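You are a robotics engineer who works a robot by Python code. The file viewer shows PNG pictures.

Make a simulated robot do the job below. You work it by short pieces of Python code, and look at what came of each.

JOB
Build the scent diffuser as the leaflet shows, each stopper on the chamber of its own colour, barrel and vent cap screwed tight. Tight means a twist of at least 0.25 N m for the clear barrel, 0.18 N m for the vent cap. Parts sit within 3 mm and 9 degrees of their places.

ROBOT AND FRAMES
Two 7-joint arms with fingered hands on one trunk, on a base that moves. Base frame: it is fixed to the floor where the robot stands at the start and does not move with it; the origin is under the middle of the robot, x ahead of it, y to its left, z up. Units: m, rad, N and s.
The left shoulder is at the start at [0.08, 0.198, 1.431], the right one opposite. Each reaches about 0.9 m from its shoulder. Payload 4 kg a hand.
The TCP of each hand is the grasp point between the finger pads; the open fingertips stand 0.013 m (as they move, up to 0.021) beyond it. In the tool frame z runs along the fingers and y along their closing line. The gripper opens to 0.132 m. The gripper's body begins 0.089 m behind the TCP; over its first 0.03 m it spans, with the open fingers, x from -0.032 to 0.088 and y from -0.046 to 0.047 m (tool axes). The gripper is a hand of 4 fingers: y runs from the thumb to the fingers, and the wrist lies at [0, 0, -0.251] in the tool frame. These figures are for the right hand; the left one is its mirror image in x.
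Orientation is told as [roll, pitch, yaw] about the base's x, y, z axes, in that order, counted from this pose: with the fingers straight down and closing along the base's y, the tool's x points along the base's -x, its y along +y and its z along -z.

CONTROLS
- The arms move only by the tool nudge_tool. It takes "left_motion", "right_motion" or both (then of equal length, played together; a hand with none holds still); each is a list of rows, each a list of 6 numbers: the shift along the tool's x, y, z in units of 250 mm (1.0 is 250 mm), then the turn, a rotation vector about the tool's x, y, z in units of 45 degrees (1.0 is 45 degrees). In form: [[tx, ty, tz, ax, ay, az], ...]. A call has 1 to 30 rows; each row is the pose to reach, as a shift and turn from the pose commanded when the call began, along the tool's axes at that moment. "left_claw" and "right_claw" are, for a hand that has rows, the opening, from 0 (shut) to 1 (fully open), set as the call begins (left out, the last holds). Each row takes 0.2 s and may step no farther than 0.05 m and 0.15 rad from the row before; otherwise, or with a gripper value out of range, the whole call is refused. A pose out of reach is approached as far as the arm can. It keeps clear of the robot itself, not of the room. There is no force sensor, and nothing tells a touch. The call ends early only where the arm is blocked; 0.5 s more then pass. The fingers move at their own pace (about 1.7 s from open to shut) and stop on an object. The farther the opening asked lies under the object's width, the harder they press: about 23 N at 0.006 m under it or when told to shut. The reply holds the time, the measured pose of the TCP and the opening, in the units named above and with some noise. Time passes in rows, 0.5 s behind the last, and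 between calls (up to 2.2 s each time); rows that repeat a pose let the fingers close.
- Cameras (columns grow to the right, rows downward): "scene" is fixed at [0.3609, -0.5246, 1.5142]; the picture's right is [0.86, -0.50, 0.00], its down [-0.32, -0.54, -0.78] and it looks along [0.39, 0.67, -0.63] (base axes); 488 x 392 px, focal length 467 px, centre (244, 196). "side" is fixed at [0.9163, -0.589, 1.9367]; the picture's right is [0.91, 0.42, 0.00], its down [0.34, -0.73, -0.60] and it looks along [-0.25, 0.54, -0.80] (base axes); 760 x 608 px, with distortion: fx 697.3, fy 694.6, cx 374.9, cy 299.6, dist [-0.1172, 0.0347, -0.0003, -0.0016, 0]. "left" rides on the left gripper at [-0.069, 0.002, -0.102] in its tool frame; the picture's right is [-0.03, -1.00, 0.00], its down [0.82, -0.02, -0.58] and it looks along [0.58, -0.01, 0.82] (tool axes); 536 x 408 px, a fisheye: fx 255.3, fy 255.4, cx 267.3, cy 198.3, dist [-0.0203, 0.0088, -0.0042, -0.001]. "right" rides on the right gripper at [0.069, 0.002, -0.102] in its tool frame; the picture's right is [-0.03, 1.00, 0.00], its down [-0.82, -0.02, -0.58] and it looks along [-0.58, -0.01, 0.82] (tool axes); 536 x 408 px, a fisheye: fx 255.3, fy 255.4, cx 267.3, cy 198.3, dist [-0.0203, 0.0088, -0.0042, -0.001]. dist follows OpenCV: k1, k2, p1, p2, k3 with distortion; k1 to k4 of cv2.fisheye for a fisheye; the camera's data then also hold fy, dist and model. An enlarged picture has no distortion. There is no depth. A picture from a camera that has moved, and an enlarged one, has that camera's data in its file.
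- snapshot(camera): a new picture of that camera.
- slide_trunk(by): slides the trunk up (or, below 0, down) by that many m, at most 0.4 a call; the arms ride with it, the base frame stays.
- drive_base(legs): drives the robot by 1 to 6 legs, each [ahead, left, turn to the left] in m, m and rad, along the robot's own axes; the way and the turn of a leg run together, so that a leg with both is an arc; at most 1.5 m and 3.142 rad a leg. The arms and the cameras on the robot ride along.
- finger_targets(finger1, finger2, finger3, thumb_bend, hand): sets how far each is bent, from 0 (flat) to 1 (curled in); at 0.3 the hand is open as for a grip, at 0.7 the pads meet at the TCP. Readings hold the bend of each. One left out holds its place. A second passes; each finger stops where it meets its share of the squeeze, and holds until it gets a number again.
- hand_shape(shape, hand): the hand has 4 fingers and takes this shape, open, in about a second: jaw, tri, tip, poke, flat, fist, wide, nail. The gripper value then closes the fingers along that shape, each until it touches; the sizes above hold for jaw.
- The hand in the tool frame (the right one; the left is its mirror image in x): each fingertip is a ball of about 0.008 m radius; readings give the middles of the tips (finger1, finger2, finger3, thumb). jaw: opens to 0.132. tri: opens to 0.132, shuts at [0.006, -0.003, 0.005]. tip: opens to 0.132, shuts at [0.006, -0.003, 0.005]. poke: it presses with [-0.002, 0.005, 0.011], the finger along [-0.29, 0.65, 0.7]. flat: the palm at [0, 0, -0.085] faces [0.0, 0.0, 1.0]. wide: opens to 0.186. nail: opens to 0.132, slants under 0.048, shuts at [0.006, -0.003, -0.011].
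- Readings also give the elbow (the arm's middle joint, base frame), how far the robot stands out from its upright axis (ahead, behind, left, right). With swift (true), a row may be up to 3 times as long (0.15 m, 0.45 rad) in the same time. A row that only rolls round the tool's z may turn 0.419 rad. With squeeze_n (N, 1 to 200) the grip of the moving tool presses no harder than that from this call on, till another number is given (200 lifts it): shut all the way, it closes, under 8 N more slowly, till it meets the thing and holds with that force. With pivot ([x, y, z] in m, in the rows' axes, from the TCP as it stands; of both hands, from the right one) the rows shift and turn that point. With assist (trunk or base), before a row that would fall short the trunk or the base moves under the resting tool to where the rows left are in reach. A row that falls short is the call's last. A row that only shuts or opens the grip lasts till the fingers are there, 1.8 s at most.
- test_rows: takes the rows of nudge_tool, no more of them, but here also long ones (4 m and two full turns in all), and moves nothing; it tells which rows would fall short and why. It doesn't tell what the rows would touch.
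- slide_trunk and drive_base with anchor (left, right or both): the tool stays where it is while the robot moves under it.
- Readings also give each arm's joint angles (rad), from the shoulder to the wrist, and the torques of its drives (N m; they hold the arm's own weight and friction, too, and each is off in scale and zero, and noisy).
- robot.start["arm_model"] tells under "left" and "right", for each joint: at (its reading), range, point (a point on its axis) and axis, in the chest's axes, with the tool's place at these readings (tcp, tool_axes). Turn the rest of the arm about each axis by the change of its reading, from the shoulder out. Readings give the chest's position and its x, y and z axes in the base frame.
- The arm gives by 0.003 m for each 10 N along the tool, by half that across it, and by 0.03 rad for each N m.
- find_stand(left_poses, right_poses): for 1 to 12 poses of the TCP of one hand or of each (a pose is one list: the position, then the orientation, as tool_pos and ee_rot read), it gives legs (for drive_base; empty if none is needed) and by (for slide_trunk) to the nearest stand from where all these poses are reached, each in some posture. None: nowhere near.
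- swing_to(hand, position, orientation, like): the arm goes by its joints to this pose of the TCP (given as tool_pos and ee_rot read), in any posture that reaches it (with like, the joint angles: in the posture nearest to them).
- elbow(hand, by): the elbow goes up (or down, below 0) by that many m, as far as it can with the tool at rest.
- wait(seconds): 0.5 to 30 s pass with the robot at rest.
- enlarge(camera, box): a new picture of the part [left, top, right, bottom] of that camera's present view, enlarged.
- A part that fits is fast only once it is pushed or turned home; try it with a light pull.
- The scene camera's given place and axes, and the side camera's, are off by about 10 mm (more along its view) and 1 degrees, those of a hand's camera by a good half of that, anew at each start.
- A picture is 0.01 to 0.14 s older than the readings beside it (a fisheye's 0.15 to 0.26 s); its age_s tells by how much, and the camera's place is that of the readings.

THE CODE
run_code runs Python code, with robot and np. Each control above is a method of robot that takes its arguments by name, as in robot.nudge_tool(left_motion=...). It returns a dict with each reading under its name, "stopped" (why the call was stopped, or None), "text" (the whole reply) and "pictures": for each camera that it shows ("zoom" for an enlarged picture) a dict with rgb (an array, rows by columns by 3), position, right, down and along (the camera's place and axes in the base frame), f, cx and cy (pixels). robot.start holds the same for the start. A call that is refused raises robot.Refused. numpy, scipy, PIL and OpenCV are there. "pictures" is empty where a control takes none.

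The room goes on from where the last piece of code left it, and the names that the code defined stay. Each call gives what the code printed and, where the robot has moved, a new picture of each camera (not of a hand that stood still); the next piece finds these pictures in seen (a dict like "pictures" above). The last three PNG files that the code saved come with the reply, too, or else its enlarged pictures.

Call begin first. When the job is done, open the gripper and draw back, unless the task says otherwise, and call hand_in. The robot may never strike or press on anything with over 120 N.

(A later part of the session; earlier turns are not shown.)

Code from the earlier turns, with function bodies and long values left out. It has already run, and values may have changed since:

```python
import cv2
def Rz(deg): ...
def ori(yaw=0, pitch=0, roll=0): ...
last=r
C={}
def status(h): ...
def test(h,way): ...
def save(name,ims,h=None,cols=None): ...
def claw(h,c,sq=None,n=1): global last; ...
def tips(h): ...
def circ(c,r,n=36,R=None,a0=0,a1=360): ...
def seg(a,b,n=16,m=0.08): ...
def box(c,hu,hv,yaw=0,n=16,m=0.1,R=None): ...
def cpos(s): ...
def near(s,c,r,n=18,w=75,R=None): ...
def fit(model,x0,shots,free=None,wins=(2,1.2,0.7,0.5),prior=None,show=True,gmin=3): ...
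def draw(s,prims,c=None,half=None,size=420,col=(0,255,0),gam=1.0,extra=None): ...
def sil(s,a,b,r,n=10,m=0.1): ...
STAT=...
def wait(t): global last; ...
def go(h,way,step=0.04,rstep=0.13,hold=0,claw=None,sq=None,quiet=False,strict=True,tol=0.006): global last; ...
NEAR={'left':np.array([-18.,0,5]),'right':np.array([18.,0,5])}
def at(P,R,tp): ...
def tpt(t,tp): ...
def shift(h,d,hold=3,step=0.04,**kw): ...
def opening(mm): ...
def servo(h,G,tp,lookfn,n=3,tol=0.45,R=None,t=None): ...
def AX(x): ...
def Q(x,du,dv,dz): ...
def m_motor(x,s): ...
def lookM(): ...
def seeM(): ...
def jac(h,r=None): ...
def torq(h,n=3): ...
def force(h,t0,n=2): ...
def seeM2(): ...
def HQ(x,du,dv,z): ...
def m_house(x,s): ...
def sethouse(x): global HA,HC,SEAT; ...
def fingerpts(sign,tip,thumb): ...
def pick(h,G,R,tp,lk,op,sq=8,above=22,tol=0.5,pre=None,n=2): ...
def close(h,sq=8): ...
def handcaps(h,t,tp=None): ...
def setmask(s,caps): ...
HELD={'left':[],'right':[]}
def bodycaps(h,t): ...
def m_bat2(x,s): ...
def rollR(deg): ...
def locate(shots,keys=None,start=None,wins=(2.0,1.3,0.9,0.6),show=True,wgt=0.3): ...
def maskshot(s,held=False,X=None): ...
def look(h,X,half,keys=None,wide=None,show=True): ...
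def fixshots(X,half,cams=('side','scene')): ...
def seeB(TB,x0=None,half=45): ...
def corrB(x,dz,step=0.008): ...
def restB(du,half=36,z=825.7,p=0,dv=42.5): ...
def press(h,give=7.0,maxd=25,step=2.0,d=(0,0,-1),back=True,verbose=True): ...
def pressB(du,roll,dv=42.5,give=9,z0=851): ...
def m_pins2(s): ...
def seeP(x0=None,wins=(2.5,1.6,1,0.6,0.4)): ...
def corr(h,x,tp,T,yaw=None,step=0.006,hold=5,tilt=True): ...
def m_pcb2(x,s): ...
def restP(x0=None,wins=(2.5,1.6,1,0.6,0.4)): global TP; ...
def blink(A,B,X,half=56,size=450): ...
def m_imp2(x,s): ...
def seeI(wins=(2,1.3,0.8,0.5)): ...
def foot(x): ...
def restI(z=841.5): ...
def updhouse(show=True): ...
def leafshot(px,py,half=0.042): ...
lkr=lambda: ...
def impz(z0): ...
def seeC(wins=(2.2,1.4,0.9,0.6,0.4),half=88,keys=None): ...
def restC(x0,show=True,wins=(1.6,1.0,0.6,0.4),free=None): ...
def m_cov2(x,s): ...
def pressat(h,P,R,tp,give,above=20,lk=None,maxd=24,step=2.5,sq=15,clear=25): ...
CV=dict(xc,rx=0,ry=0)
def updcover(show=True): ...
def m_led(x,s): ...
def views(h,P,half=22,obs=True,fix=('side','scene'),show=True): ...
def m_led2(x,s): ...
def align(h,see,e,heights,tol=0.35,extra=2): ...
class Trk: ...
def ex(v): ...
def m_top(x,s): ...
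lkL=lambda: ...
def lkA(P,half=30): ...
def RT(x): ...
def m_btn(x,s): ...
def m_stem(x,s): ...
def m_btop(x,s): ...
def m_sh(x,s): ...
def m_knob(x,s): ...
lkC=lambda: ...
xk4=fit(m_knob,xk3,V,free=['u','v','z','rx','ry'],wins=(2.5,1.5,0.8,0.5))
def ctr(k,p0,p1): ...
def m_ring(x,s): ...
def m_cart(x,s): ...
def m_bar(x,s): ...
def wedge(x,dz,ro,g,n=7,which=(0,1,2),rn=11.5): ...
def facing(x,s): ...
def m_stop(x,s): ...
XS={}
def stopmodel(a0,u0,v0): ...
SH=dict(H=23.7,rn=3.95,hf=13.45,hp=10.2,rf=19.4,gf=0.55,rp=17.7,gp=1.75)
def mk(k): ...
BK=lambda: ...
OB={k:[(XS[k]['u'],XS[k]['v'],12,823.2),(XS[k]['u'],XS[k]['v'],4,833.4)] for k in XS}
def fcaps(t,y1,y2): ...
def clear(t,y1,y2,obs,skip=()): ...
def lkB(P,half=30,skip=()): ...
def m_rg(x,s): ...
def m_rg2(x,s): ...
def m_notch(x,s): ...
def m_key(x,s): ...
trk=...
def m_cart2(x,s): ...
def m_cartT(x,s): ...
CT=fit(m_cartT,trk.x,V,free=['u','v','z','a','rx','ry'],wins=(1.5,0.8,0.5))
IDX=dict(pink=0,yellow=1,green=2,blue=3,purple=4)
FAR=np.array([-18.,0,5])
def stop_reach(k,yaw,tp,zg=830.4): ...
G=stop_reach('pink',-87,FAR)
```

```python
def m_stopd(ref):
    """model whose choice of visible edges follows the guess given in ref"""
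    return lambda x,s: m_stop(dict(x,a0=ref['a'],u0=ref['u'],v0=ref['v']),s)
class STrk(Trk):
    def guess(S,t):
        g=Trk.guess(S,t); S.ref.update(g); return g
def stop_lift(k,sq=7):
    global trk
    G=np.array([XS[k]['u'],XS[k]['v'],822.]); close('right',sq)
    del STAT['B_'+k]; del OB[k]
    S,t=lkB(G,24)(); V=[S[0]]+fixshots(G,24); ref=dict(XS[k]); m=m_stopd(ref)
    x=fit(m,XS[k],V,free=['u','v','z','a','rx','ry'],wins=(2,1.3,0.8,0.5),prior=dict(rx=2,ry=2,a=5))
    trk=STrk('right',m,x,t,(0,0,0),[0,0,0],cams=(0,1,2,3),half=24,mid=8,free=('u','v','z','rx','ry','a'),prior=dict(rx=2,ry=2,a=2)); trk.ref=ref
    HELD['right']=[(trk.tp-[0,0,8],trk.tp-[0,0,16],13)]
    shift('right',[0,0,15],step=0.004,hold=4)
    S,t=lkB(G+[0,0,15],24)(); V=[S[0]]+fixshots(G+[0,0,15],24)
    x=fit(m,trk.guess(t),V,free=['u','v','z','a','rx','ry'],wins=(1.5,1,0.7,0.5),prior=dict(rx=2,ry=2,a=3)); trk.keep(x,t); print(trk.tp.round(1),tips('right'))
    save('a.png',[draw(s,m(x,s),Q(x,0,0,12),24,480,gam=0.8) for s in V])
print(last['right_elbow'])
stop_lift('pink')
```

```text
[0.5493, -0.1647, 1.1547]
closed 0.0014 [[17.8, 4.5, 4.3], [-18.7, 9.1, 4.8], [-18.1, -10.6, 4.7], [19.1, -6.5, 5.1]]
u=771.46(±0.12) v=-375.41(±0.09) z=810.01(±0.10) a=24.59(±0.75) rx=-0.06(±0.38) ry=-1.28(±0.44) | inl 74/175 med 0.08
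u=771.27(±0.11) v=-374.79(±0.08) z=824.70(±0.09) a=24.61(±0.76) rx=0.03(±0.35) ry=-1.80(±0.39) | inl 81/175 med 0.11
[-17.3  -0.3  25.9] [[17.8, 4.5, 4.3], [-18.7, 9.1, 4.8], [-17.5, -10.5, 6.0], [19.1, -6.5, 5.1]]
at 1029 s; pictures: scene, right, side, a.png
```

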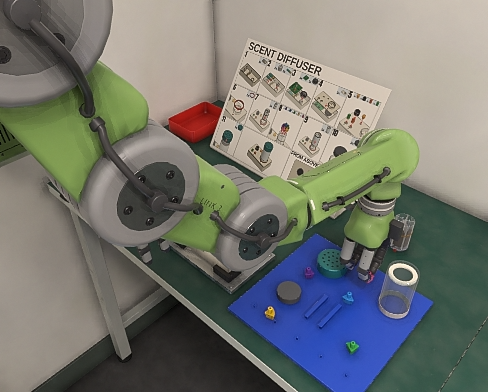

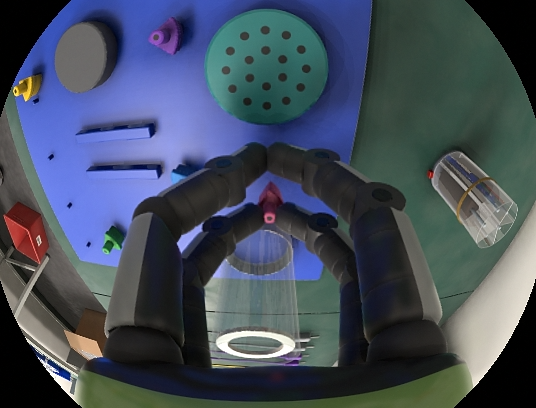

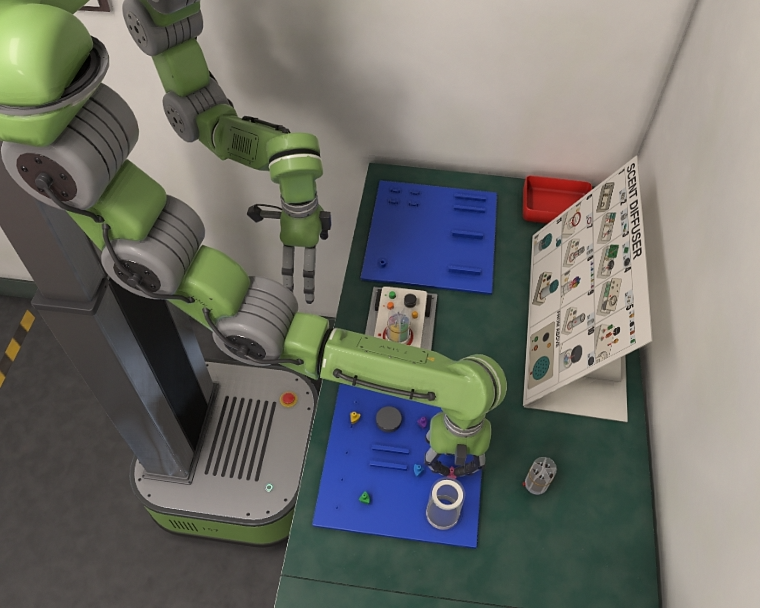

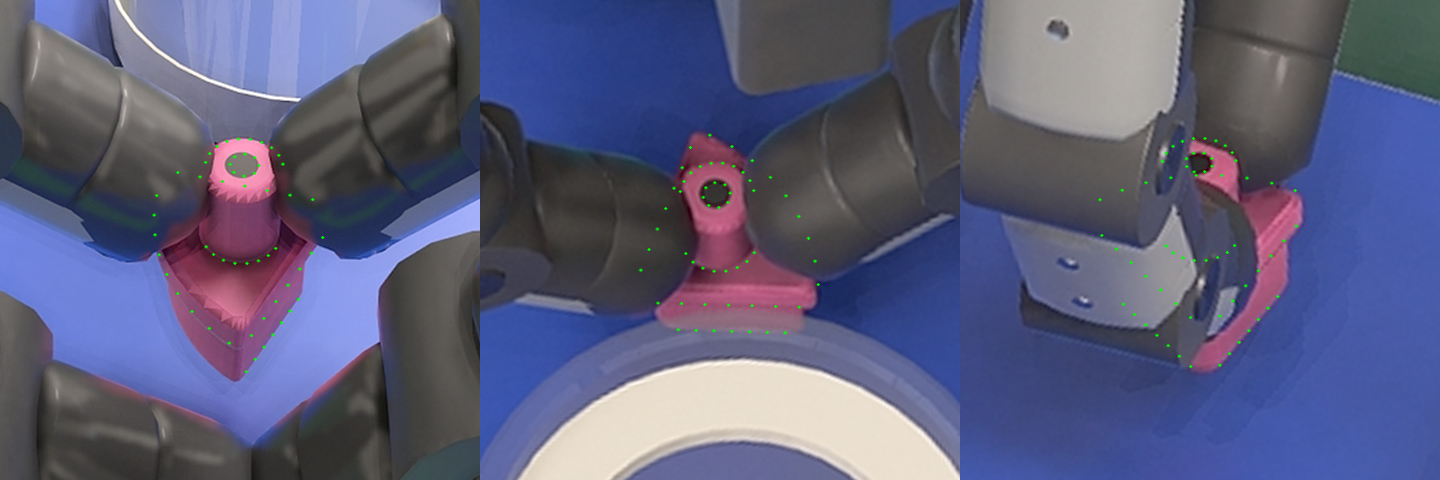

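```python
DONE=[]
def chamber(k): 
    a=np.radians(72*IDX[k]); return Q(CT,11.5*np.cos(a),11.5*np.sin(a),70.82),CT['a']+72*IDX[k]
def m_cartD(x,s):
    R=RT(x); Ra=AX(x); P=[near(s,Q(x,0,0,43.15),20.38,16,70,R)]+sil(s,Q(x,0,0,18),Q(x,0,0,62),19.65,8,0.05)
    for k,i in IDX.items():
        a=72*i; c=lambda z:Q(x,11.5*np.cos(np.radians(a)),11.5*np.sin(np.radians(a)),z)
        if k in DONE: P+=[circ(c(84.3),1.35,8,R)]
        else: P+=[circ(Q(x,0,0,70.82),19.65,8,Ra,a-30,a+30),circ(c(67.03),1.2,6,R)]
    return P
def upd_cart(own=True):
    P=Q(CT,0,0,55); V,t=views('right',P,34,show=False)
    for s in V: maskshot(s,True)
    CT.update(fit(m_cartD,CT,V if own else V[1:],free=['u','v','a'],wins=(1.5,1,0.6,0.4))); return V
def yawpath(P0,P1,R0_,R1,tp,dyaw):
    n=max(1,int(np.ceil(abs(dyaw)/80))); return [at(np.array(P0)+(np.array(P1)-P0)*i/n,R1 if i==n else Rz(dyaw*i/n)@R0_,tp) for i in range(1,n+1)]
def wrap(a): return (a+180)%360-180
def stop_carry(k,dyaw):
    T,a=chamber(k); x=trk.x; dy=dyaw+wrap(a-x['a']-dyaw); P0=Q(x,0,0,0); P0[2]=960; R0_=C['right'][1]
    R=Rz(a)@AX(x).T@R0_
    go('right',[at(P0,R0_,trk.tp)],step=0.02,quiet=True)
    go('right',yawpath(P0,T+[0,0,40],R0_,R,trk.tp,dy)+[at(T+[0,0,19],R,trk.tp)],step=0.03,hold=5,quiet=True)
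    V=upd_cart(); trk.T,trk.A=chamber(k); save('b.png',[draw(s,m_cartD(CT,s),Q(CT,0,0,65),34,400,gam=0.8) for s in V])
    e=trk(wins=(2,1.3,0.8,0.5)); print('want yaw',wrap(trk.A)); return e
e=stop_carry('pink',151)
```

```text
u=653.66(±0.05) v=-126.13(±0.04) a=175.57(±0.69) | inl 154/408 med 0.09
tip-target [ 2.35  1.74 18.43] tilt 1.4 2.4 yaw 175.7 inhand [-16.4   0.5  25.1] give [ 3.4  2.2 -1.3]
want yaw 175.5708518382138
at 1037 s; pictures: scene, right, side, b.png, a.png
```

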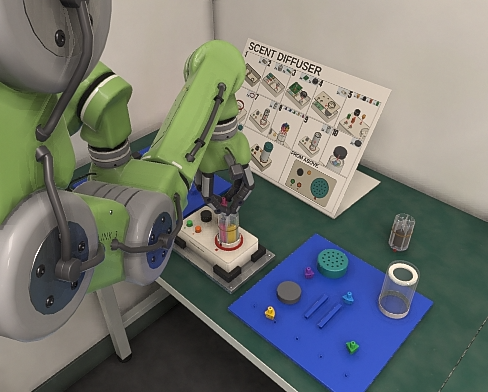

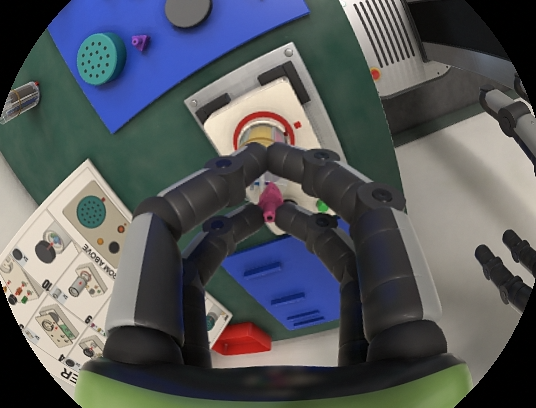

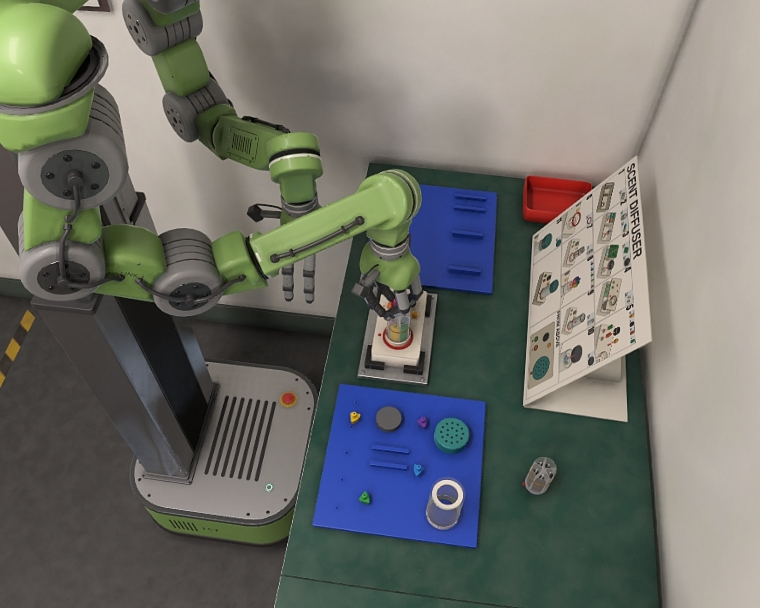

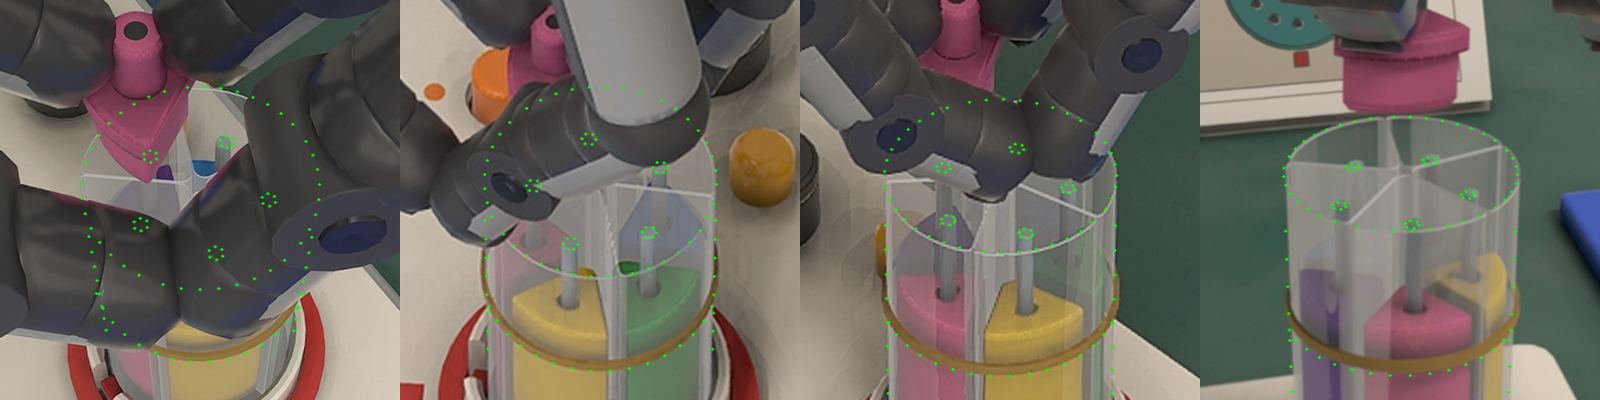

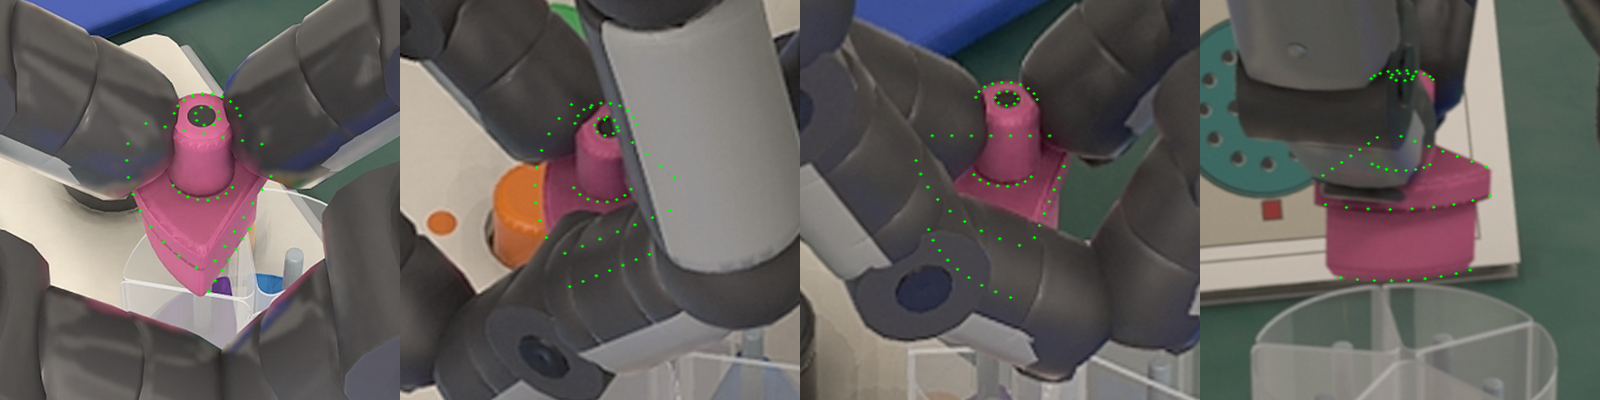

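```python
def greymask(s,X,mm=3.6,vmax=125):
    sc=s.f/np.linalg.norm(np.array(X)-cpos(s)); im=cv2.GaussianBlur(s.rgb,(0,0),1.2).astype(np.float32); mx=im.max(2); mn=im.min(2)
    m=((mx-mn<0.17*mx+3)&(mx<vmax)).astype(np.uint8); k=max(3,int(mm*sc))|1
    m=cv2.morphologyEx(m,cv2.MORPH_OPEN,cv2.getStructuringElement(cv2.MORPH_ELLIPSE,(k,k))); k=max(3,int(1.4*sc))|1
    m=cv2.dilate(m,cv2.getStructuringElement(cv2.MORPH_ELLIPSE,(k,k)))>0
    s.mask=m if getattr(s,'mask',None) is None else (s.mask|m); return s
STAT['cart']=lambda s:m_cartD(CT,s)
STAT['cover']=lambda s:[p for i,p in enumerate(m_cov2(CV,s)) if len(p[0])==18]+box(Q(CV,-33.96,-35.9,0),2.9,2.9,n=3,R=AX(CV),m=0.2)+[circ(Q(CV,-34.98,dv,0),1.9,8) for dv in(56.8,30.9)]
STAT['btn']=lambda s:m_btop(dict(u=631.9,v=-34.4,z=860.22),s)+m_btop(dict(u=632.3,v=-59.9,z=860.24),s)+m_knob(xk4,s)
def lookC(h,P,half,show=False):
    keys=['jig','cover','ring','cart','btn','matA']+BK() 
    return look(h,P,half,[k for k in keys if k in STAT],[(np.array([653,-110,840]),110),(np.array([690,-330,815]),110)] if h=='right' else [(np.array([653,-110,850]),100)],show=show)
def views(h,P,half=22,obs=True,fix=('side','scene'),show=True):
    o='right' if h=='left' else 'left'
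    S,t=lookC(h,P,half,show); F=fixshots(P,half,fix)
    if obs:
        so=lookC(o,P,half)[0][0]; F.append(so)
    return [S[0]]+F,t
def plugsil(x,s):
    """upright edges of the plug seen against the background"""
    Ra=AX(x); c=Q(x,-11.5,0,0); h=np.degrees(np.arcsin(x['gp']/x['rp'])); pts=[]
    rc=1.0; hh=np.radians(36)-np.arcsin((x['gp']+rc)/(x['rp']-rc))
    for p in([(x['rp']-rc)*np.cos(hh),(x['rp']-rc)*np.sin(hh)],[(x['rp']-rc)*np.cos(hh),-(x['rp']-rc)*np.sin(hh)],[(x['gp']+rc)/np.sin(np.radians(36)),0]): pts.append(c+Ra@[p[0],p[1],0])
    d=Q(x,0,0,0)-cpos(s); n=np.array([-d[1],d[0],0]); n/=np.linalg.norm(n); w=[p@n for p in pts]; up=Ra[:,2]
    return [seg(pts[np.argmax(w)]+n*rc+up*1,pts[np.argmax(w)]+n*rc+up*7,4,0),seg(pts[np.argmin(w)]-n*rc+up*1,pts[np.argmin(w)]-n*rc+up*7,4,0)]
def m_stopd(ref):
    return lambda x,s: m_stop(dict(x,a0=ref['a'],u0=ref['u'],v0=ref['v']),s)+(plugsil(x,s) if s.cam in('left','scene') else [])
class STrk(Trk):
    def guess(S,t):
        g=Trk.guess(S,t); S.ref.update(g); return g
    def __call__(S,wins=(1.3,0.8,0.5,0.4),size=400):
        P=tpt(C[S.h],S.tp)+[0,0,S.mid]; V,t=views(S.h,P,S.half,show=False)
        for s in V: greymask(s,P)
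        x=fit(S.model,S.guess(t),V,free=S.free,wins=wins,prior=S.prior,show=False); S.keep(x,t); e=Q(x,*S.tip)-S.T; S.V=V
        print('tip-target',e.round(2),'tilt %.1f %.1f'%(x['rx'],x['ry']),'dyaw %.1f'%wrap(x['a']-S.A),'inhand',S.tp.round(1),'give',((t[0]-C[S.h][0])*1000).round(1))
        save('a.png',[draw(s,S.model(x,s),Q(x,0,0,S.mid),S.half,size,gam=0.8) for s in V]); return e
old=trk; ref=dict(old.x)
trk=STrk('right',m_stopd(ref),old.x,old.t,(0,0,0),old.T,half=24,mid=8,free=('u','v','z','rx','ry','a'),prior=dict(rx=1.5,ry=1.5,a=2)); trk.ref=ref; trk.A=old.A
e=trk(); e=trk(size=450)
S,t=lookC('right',Q(trk.x,0,0,8),24,True); S,t=lookC('left',Q(trk.x,0,0,8),24,True)
```

```text
tip-target [ 2.23  1.89 18.43] tilt 1.1 0.8 dyaw -0.8 inhand [-16.7   0.2  25. ] give [ 2.9  2.2 -1.3]
tip-target [ 2.22  1.88 18.43] tilt 1.1 0.9 dyaw -0.9 inhand [-16.6   0.3  25. ] give [ 3.   2.2 -1.4]
loc right [ 636.6 -138.1  966. ] -cmd [ 2.9  2.2 -1.3] [-0.19 -0.05 -0.17] -meas [0.6 0.1 0.2] [-0.   -0.04  0.04] inl 149/283
loc left [478.2 -60.4 960.4] -cmd [-1.8 -0.4  0.4] [0.35 0.03 0.12] -meas [ 0.6 -0.  -0.6] [ 0.06 -0.02  0.05] inl 238/563
at 1037 s; pictures: a.png
```

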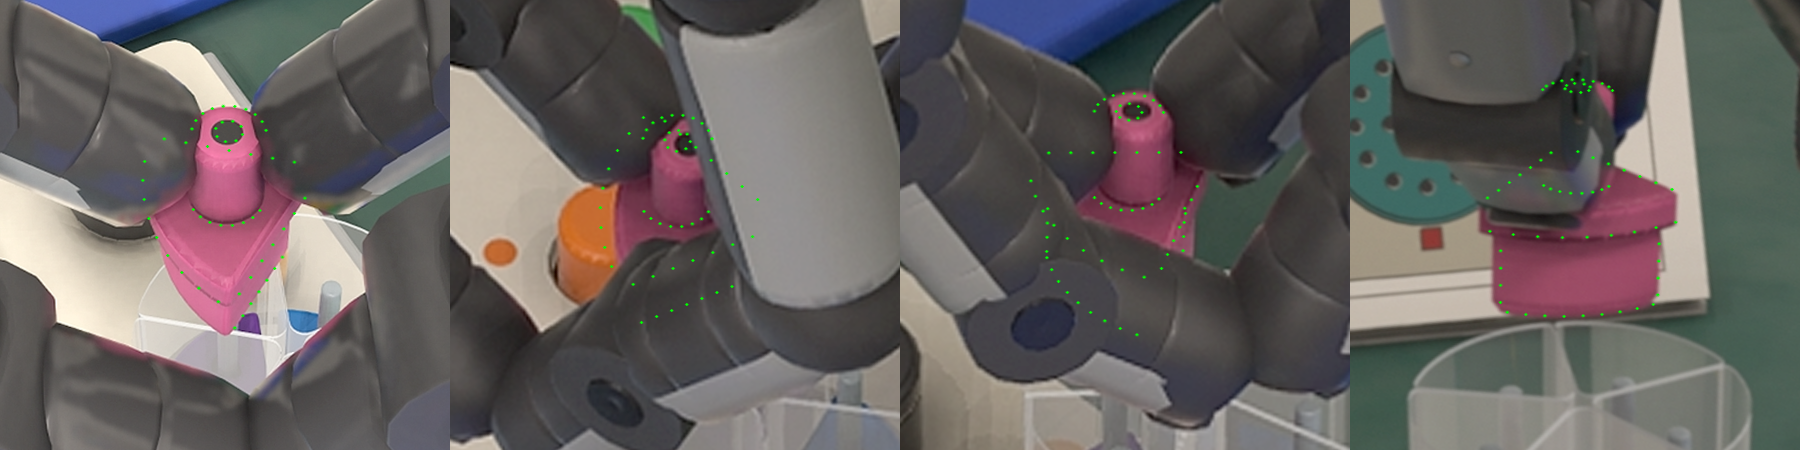

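```python
def own(x,s,h='right'): return dict(x,u=x['u']+x.get('ou',0),v=x['v']+x.get('ov',0),z=x['z']+x.get('oz',0)) if s.cam==h else x
def m_stopd(ref):
    def m(x,s):
        x=own(x,s); return m_stop(dict(x,a0=ref['a'],u0=ref['u'],v0=ref['v']),s)+(plugsil(dict(x,rp=17.95,gp=1.55),s) if s.cam in('left','scene') else [])
    return m
def _call(S,wins=(1.3,0.8,0.5,0.4),size=400):
    P=tpt(C[S.h],S.tp)+[0,0,S.mid]; V,t=views(S.h,P,S.half,show=False)
    if getattr(S,'grey',True):
        for s in V: greymask(s,P)
    g=S.guess(t); g.update(ou=0,ov=0,oz=0)
    x=fit(S.model,g,V,free=S.free+['ou','ov','oz'],wins=wins,prior=dict(S.prior,ou=.3,ov=.3,oz=.3),show=False); o=np.array([x['ou'],x['ov'],x['oz']])
    t=[t[0]-o/1000,t[1]]; ims=[draw(s,S.model(x,s),Q(x,0,0,S.mid),S.half,size,gam=0.8) for s in V]; x.update(ou=0,ov=0,oz=0)
    S.keep(x,t); e=Q(x,*S.tip)-S.T; S.V=V
    print('tip-target',e.round(2),'tilt %.1f %.1f'%(x['rx'],x['ry']),'dyaw %.1f'%wrap(x['a']-S.A),'inhand',S.tp.round(1),'own',o.round(1),'give',((t[0]-C[S.h][0])*1000).round(1))
    save('a.png',ims); return e
STrk.__call__=_call; trk.model=m_stopd(trk.ref)
e=trk()
x=dict(trk.x); x['rx']*=0.6; x['ry']*=0.6
corr('right',x,trk.tp,trk.T+[0,0,7],yaw=trk.A); e=trk()
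e=align('right',trk,e,[2.5],tol=0.35,extra=1)
```

```text
tip-target [ 4.05  1.8  17.98] tilt 1.0 -0.9 dyaw -1.3 inhand [-17.2  -0.   25.4] own [-1.3  0.5  0. ] give [ 4.3  1.7 -1.4]
tip-target [-0.17 -1.32  8.65] tilt -0.2 0.9 dyaw 0.3 inhand [-17.5   0.1  26.2] own [0. 0. 0.] give [4.2 0.  1. ]
tip-target [-0.95 -1.31  3.62] tilt 0.8 0.2 dyaw -0.3 inhand [-17.    0.1  25.2] own [-0.6  0.2  0. ] give [ 3.3 -0.8  1.1]
tip-target [-0.35 -0.29  2.31] tilt -0.1 0.8 dyaw 0.4 inhand [-17.2   0.2  25.8] own [-0.  0. -0.] give [ 3.1 -1.1  1.8]
at 1041 s; pictures: scene, right, side, a.png
```

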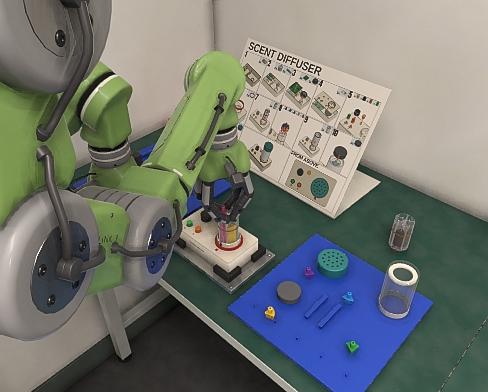

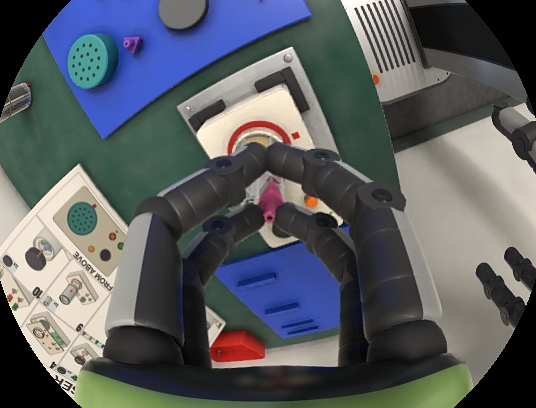

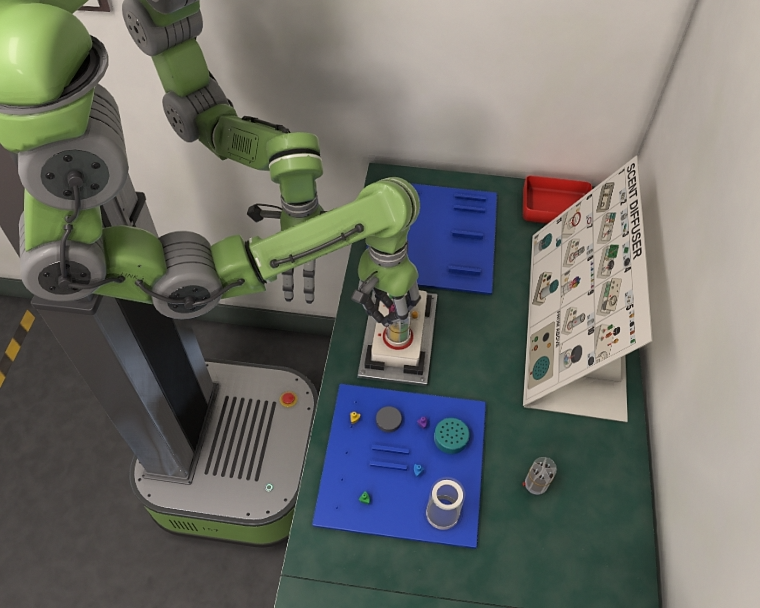

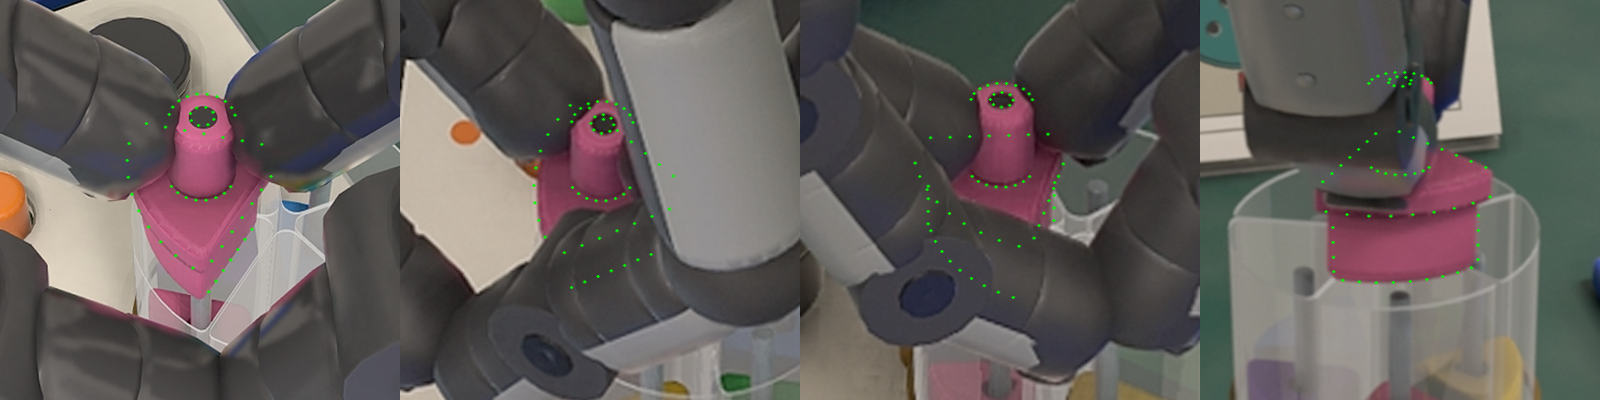

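```python
t0=torq('right',2)
shift('right',[0.25,0.2,-4.3],step=0.001,hold=4); print(force('right',t0).round(1)); e=trk()
shift('right',[-e[0]*0.5,-e[1]*0.5,-2.5],step=0.001,hold=4); print(force('right',t0).round(1)); e=trk()
```

```text
[ 1.   1.6 -1.1 -0.3  0.1 -0. ]
tip-target [ 0.01  0.19 -3.41] tilt 0.8 -0.8 dyaw -1.8 inhand [-16.9  -0.1  24.9] own [-0.1  0.3  0. ] give [ 3.1 -0.5 -0.6]
[ 0.2  1.1 -1.3 -0.1 -0.   0. ]
tip-target [-1.04  0.33 -4.85] tilt 0.7 1.1 dyaw -1.3 inhand [-17.3   0.2  25.8] own [ 0.1 -0.1  0. ] give [ 2.2 -0.7  1.5]
at 1046 s; pictures: scene, right, side, a.png
```

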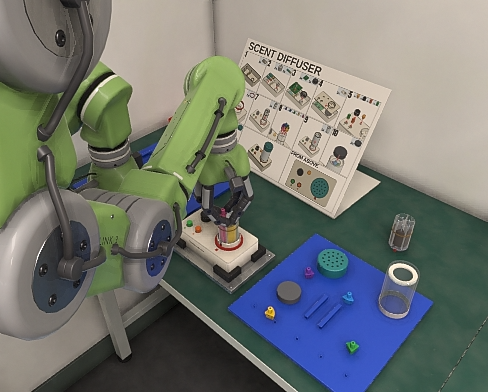

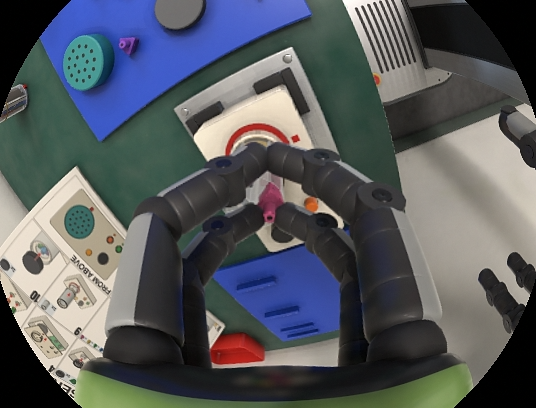

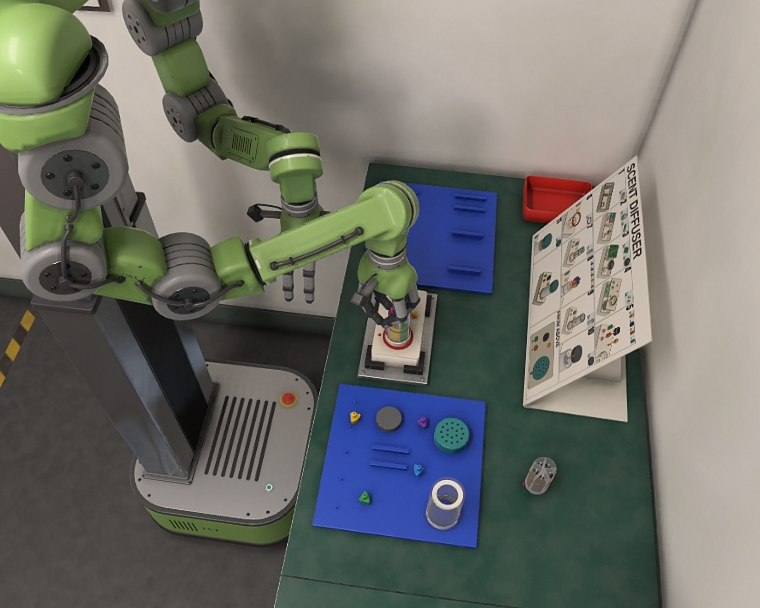

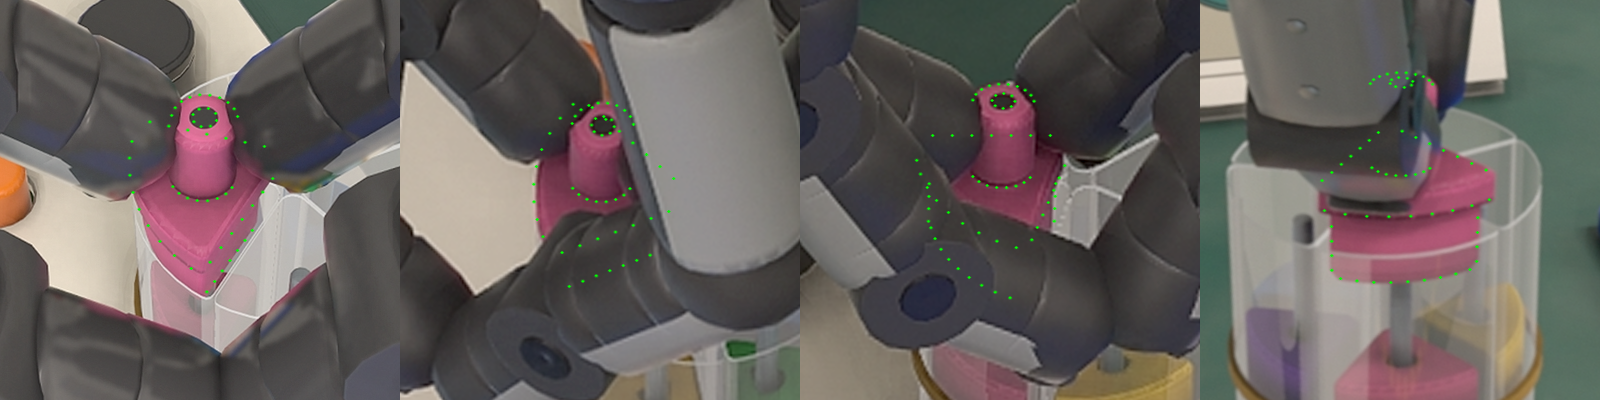

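```python
for i in range(4):
    shift('right',[0.5 if i==0 else 0,0,-1.5],step=0.001,hold=3); fz=force('right',t0); print(fz.round(1),status('right'))
    if fz[2]<-4.5: break
e=trk()
```

```text
[ 0.9  1.5 -1.2 -0.3  0.1 -0. ] right pos [ 633.8 -140.6  940.9] dpos [ 1.8 -1.1  0.3] drot(deg) [ 0.15  0.05 -0.21] w 1.2
[ 0.3  0.9 -0.9 -0.2 -0.  -0. ] right pos [ 634.9 -141.2  939.9] dpos [ 3.  -1.6  0.8] drot(deg) [ 0.15  0.05 -0.21] w 1.2
[ 2.   0.9 -4.  -0.3  0.1 -0. ] right pos [ 634.7 -141.5  939.5] dpos [ 2.8 -2.   1.9] drot(deg) [ 0.15 -0.08 -0.1 ] w 1.2
[ 1.4  1.3 -6.1 -0.3 -0.1 -0. ] right pos [ 634.3 -140.4  938.6] dpos [ 2.4 -0.9  2.5] drot(deg) [ 0.21 -0.23 -0.1 ] w 1.2
tip-target [-0.75  0.08 -9.65] tilt 0.5 2.4 dyaw -2.2 inhand [-17.2   0.8  25.6] own [-0.1  0.2 -0. ] give [ 2.5 -1.2  2.4]
at 1053 s; pictures: scene, right, side, a.png
```

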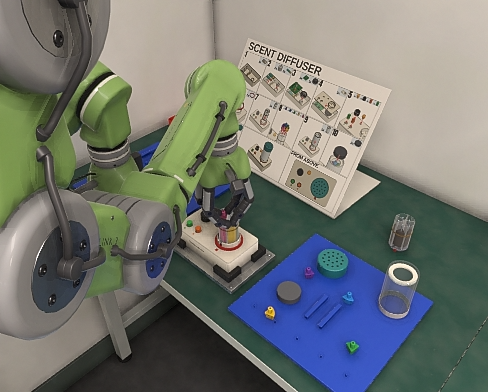

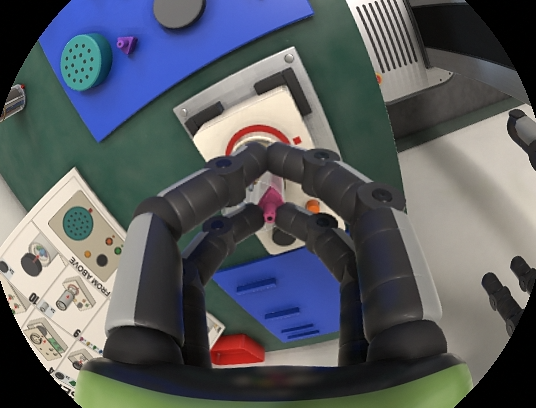

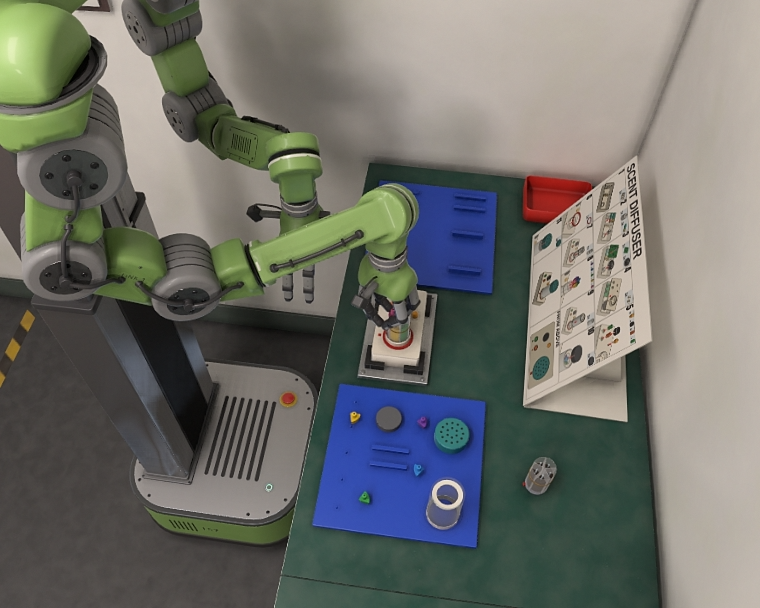

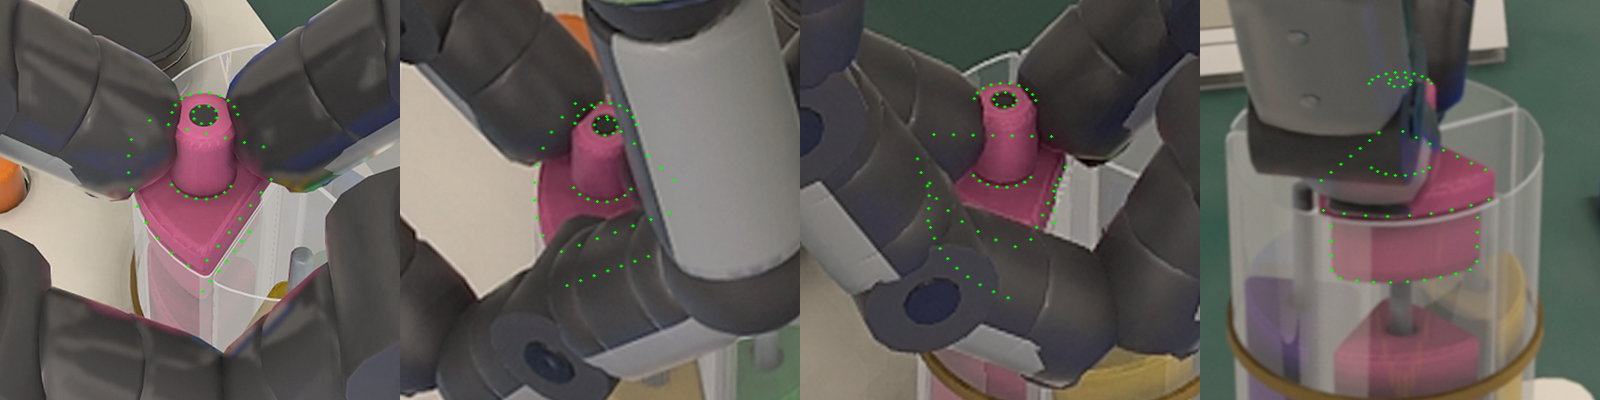

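```python
def stop_check(k,half=26):
    T,a=chamber(k); P=T+[0,0,3]; V,t=views('right',P,34,show=False)
    for s in V: greymask(s,P)
    ref=dict(SH,u=T[0],v=T[1],z=T[2]-10.2,a=a,rx=0,ry=0,ou=0,ov=0,oz=0); m=m_stopd(ref)
    x=fit(m,ref,V,free=['u','v','z','a','rx','ry','ou','ov','oz'],wins=(2,1.3,0.8,0.5),prior=dict(rx=2,ry=2,a=3,ou=.3,ov=.3,oz=.3),show=False)
    print(k,'off its seat',(Q(x,0,0,10.2)-T).round(2),'tilt %.1f %.1f dyaw %.1f'%(x['rx'],x['ry'],wrap(x['a']-a)))
    save('a.png',[draw(s,m(x,s),Q(CT,0,0,72),half,420,gam=0.8) for s in V]); return x
def stop_release(k,op=12,up=0):
    if up: shift('right',[0,0,up],hold=2)
    claw('right',opening(op)); wait(0.5); HELD['right']=[]
    shift('right',[0,0,12],step=0.003,hold=0); shift('right',[0,0,28],step=0.01,hold=3)
    DONE.append(k); return stop_check(k)
x=stop_release('pink',up=2)
```

```text
pink off its seat [-0.44 -0.47  0.4 ] tilt 0.9 0.6 dyaw 0.8
at 1057 s; pictures: scene, right, side, a.png
```

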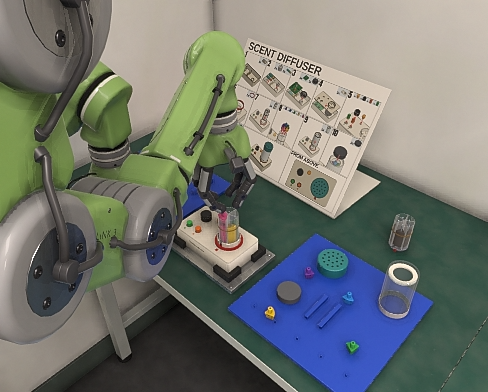

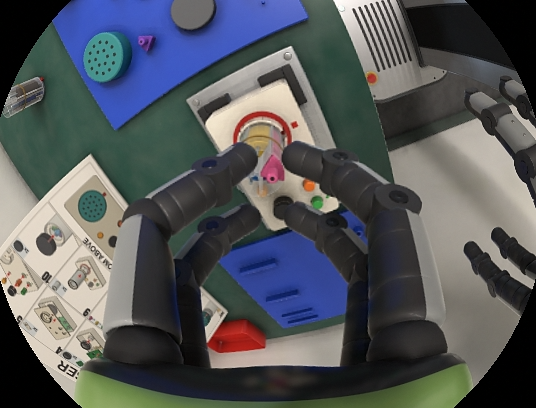

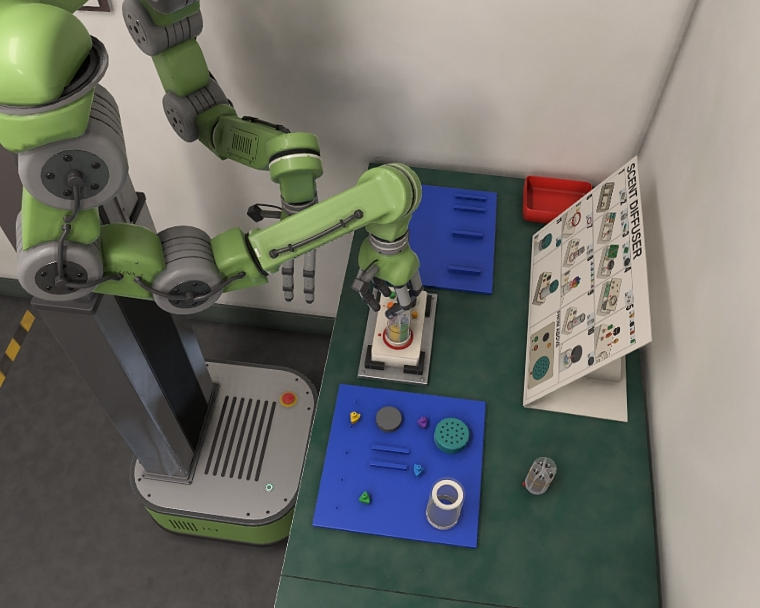

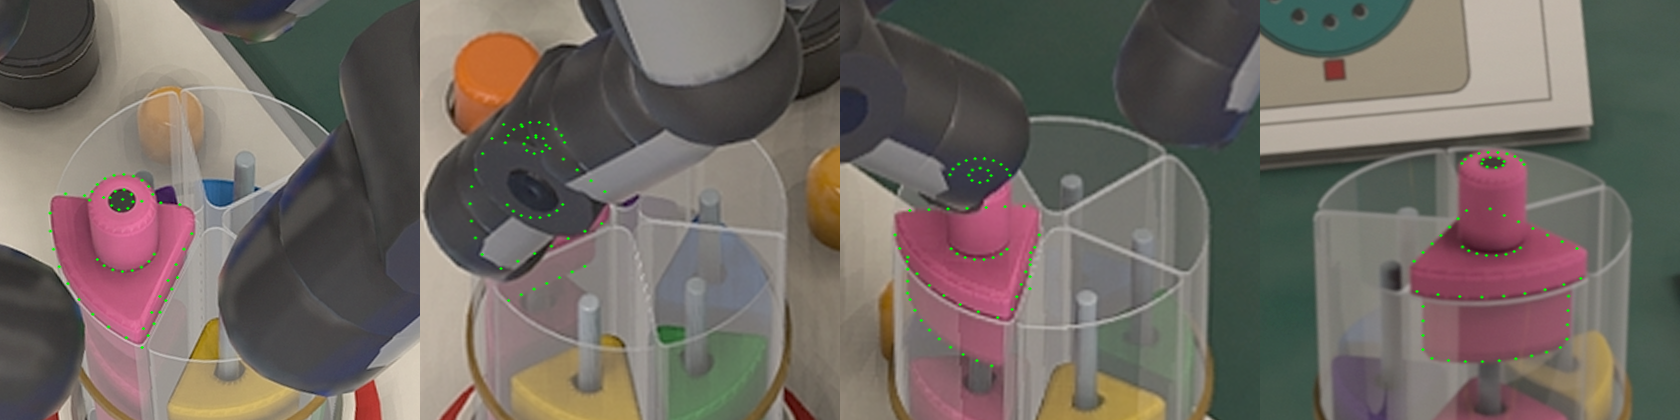

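```python
G=stop_reach('purple',-60,FAR)
```

```text
high [-3.1  2.4 -2. ]
above [ 2.63 -0.66  2.79]
 err [-1.32  0.29 -3.36]
 err [ 0.84 -0.52 -1.22]
 err [ 0.15 -0.21  0.6 ]
 err [-0.73 -0.34  0.02]
final [-0.73 -0.35  0.04] [[18.1, 14.9, 5.0], [-17.9, 15.2, 5.5], [-18.0, -16.1, 4.8], [18.9, -15.2, 5.5]]
at 1069 s; pictures: scene, right, side, a.png
```

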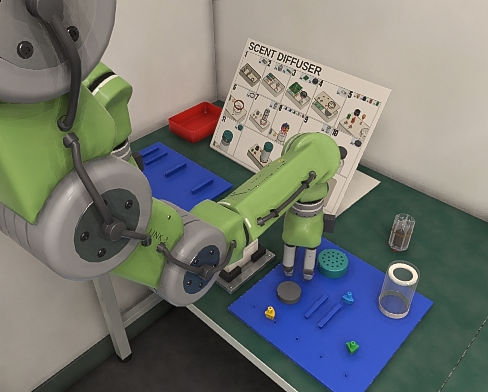

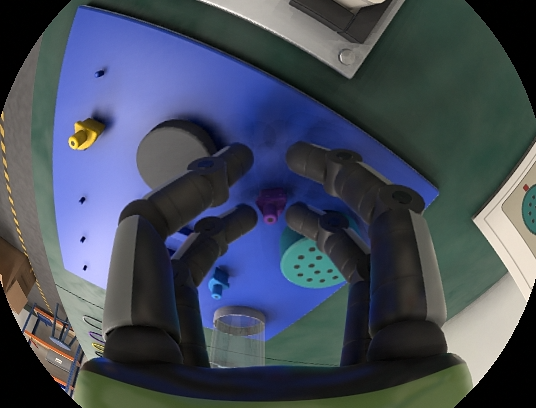

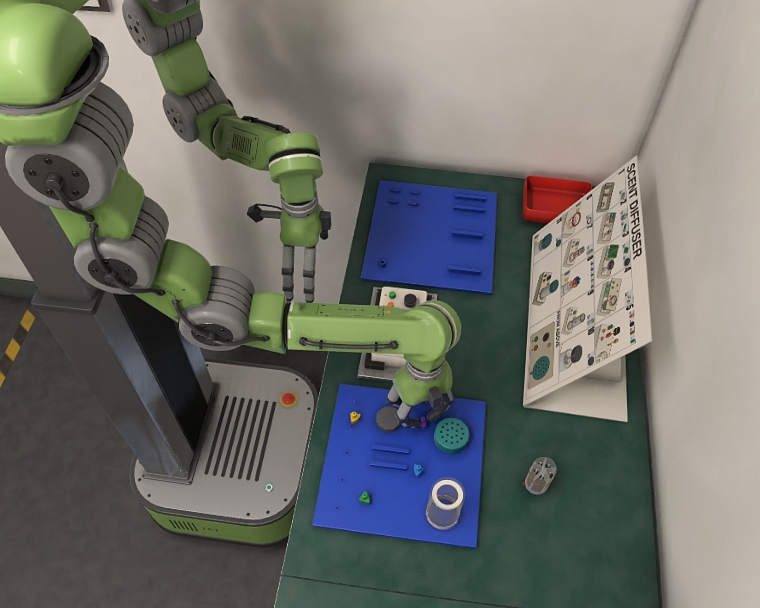

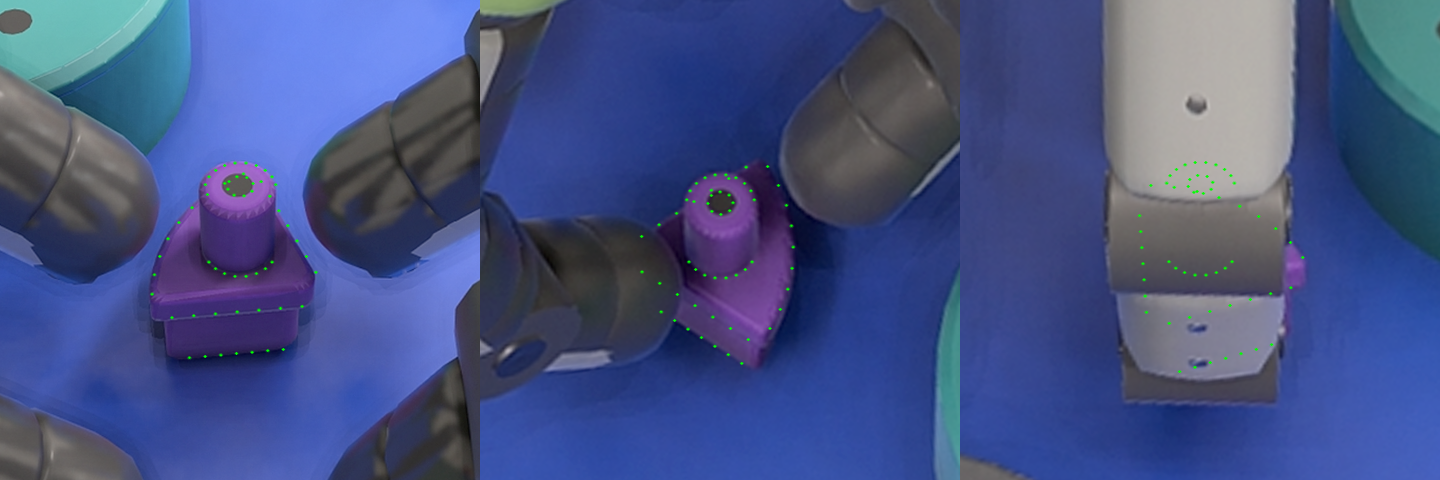

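```python
def stop_align():
    x=dict(trk.x); x['rx']*=0.7; x['ry']*=0.7
    corr('right',x,trk.tp,trk.T+[0,0,8],yaw=x['a']+wrap(trk.A-x['a'])); e=trk()
    if abs(wrap(trk.x['a']-trk.A))>1.5 or max(abs(trk.x['rx']),abs(trk.x['ry']))>2:
        x=dict(trk.x); x['rx']*=0.6; x['ry']*=0.6; corr('right',x,trk.tp,trk.T+[0,0,5],yaw=x['a']+0.8*wrap(trk.A-x['a'])); e=trk()
    return align('right',trk,e,[2.8],tol=0.4,extra=2)
stop_lift('purple'); trk.A=0
e=stop_carry('purple',104)
e=stop_align()
```

```text
closed 0.0003 [[17.9, 7.7, 4.2], [-18.2, 8.8, 5.2], [-17.9, -11.6, 5.2], [19.1, -4.8, 5.0]]
u=713.71(±0.18) v=-278.55(±0.16) z=809.96(±0.13) a=-1.12(±0.91) rx=0.19(±0.54) ry=2.00(±0.60) | inl 63/176 med 0.12
u=714.01(±0.20) v=-278.70(±0.16) z=823.92(±0.16) a=-0.36(±1.20) rx=-0.28(±0.54) ry=2.84(±0.70) | inl 59/176 med 0.12
[-17.1  -1.5  25.5] [[17.9, 7.7, 4.2], [-18.2, 8.8, 5.2], [-17.9, -11.6, 5.2], [19.1, -4.8, 5.0]]
u=653.60(±0.04) v=-126.22(±0.04) a=175.90(±0.52) | inl 202/384 med 0.11
tip-target [ 4.71 -1.01 20.36] tilt 0.2 2.5 dyaw 1.2 inhand [-16.3  -0.9  25.3] own [0.  0.6 0. ] give [ 5.5 -1.   1.2]
want yaw 103.9025390878628
tip-target [-1.86 -0.03  8.24] tilt 0.8 1.9 dyaw 0.6 inhand [-16.2  -0.6  25.2] own [0.  0.3 0. ] give [ 4.1 -1.2  1.4]
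tip-target [-0.98 -0.42  3.13] tilt 0.7 2.3 dyaw 1.0 inhand [-16.2  -0.5  25.3] own [0.1 0.4 0. ] give [ 3.3 -1.7  1.8]
tip-target [-1.26 -0.41  2.29] tilt 0.8 2.1 dyaw 0.7 inhand [-16.2  -0.6  25.3] own [0.2 0.5 0. ] give [ 2.1 -2.   1.6]
tip-target [ 0.51 -0.02  1.39] tilt 0.7 1.8 dyaw 0.5 inhand [-16.2  -0.6  25.2] own [0.1 0.4 0. ] give [ 2.7 -1.9  0.9]
at 1085 s; pictures: scene, right, side, b.png, a.png
```

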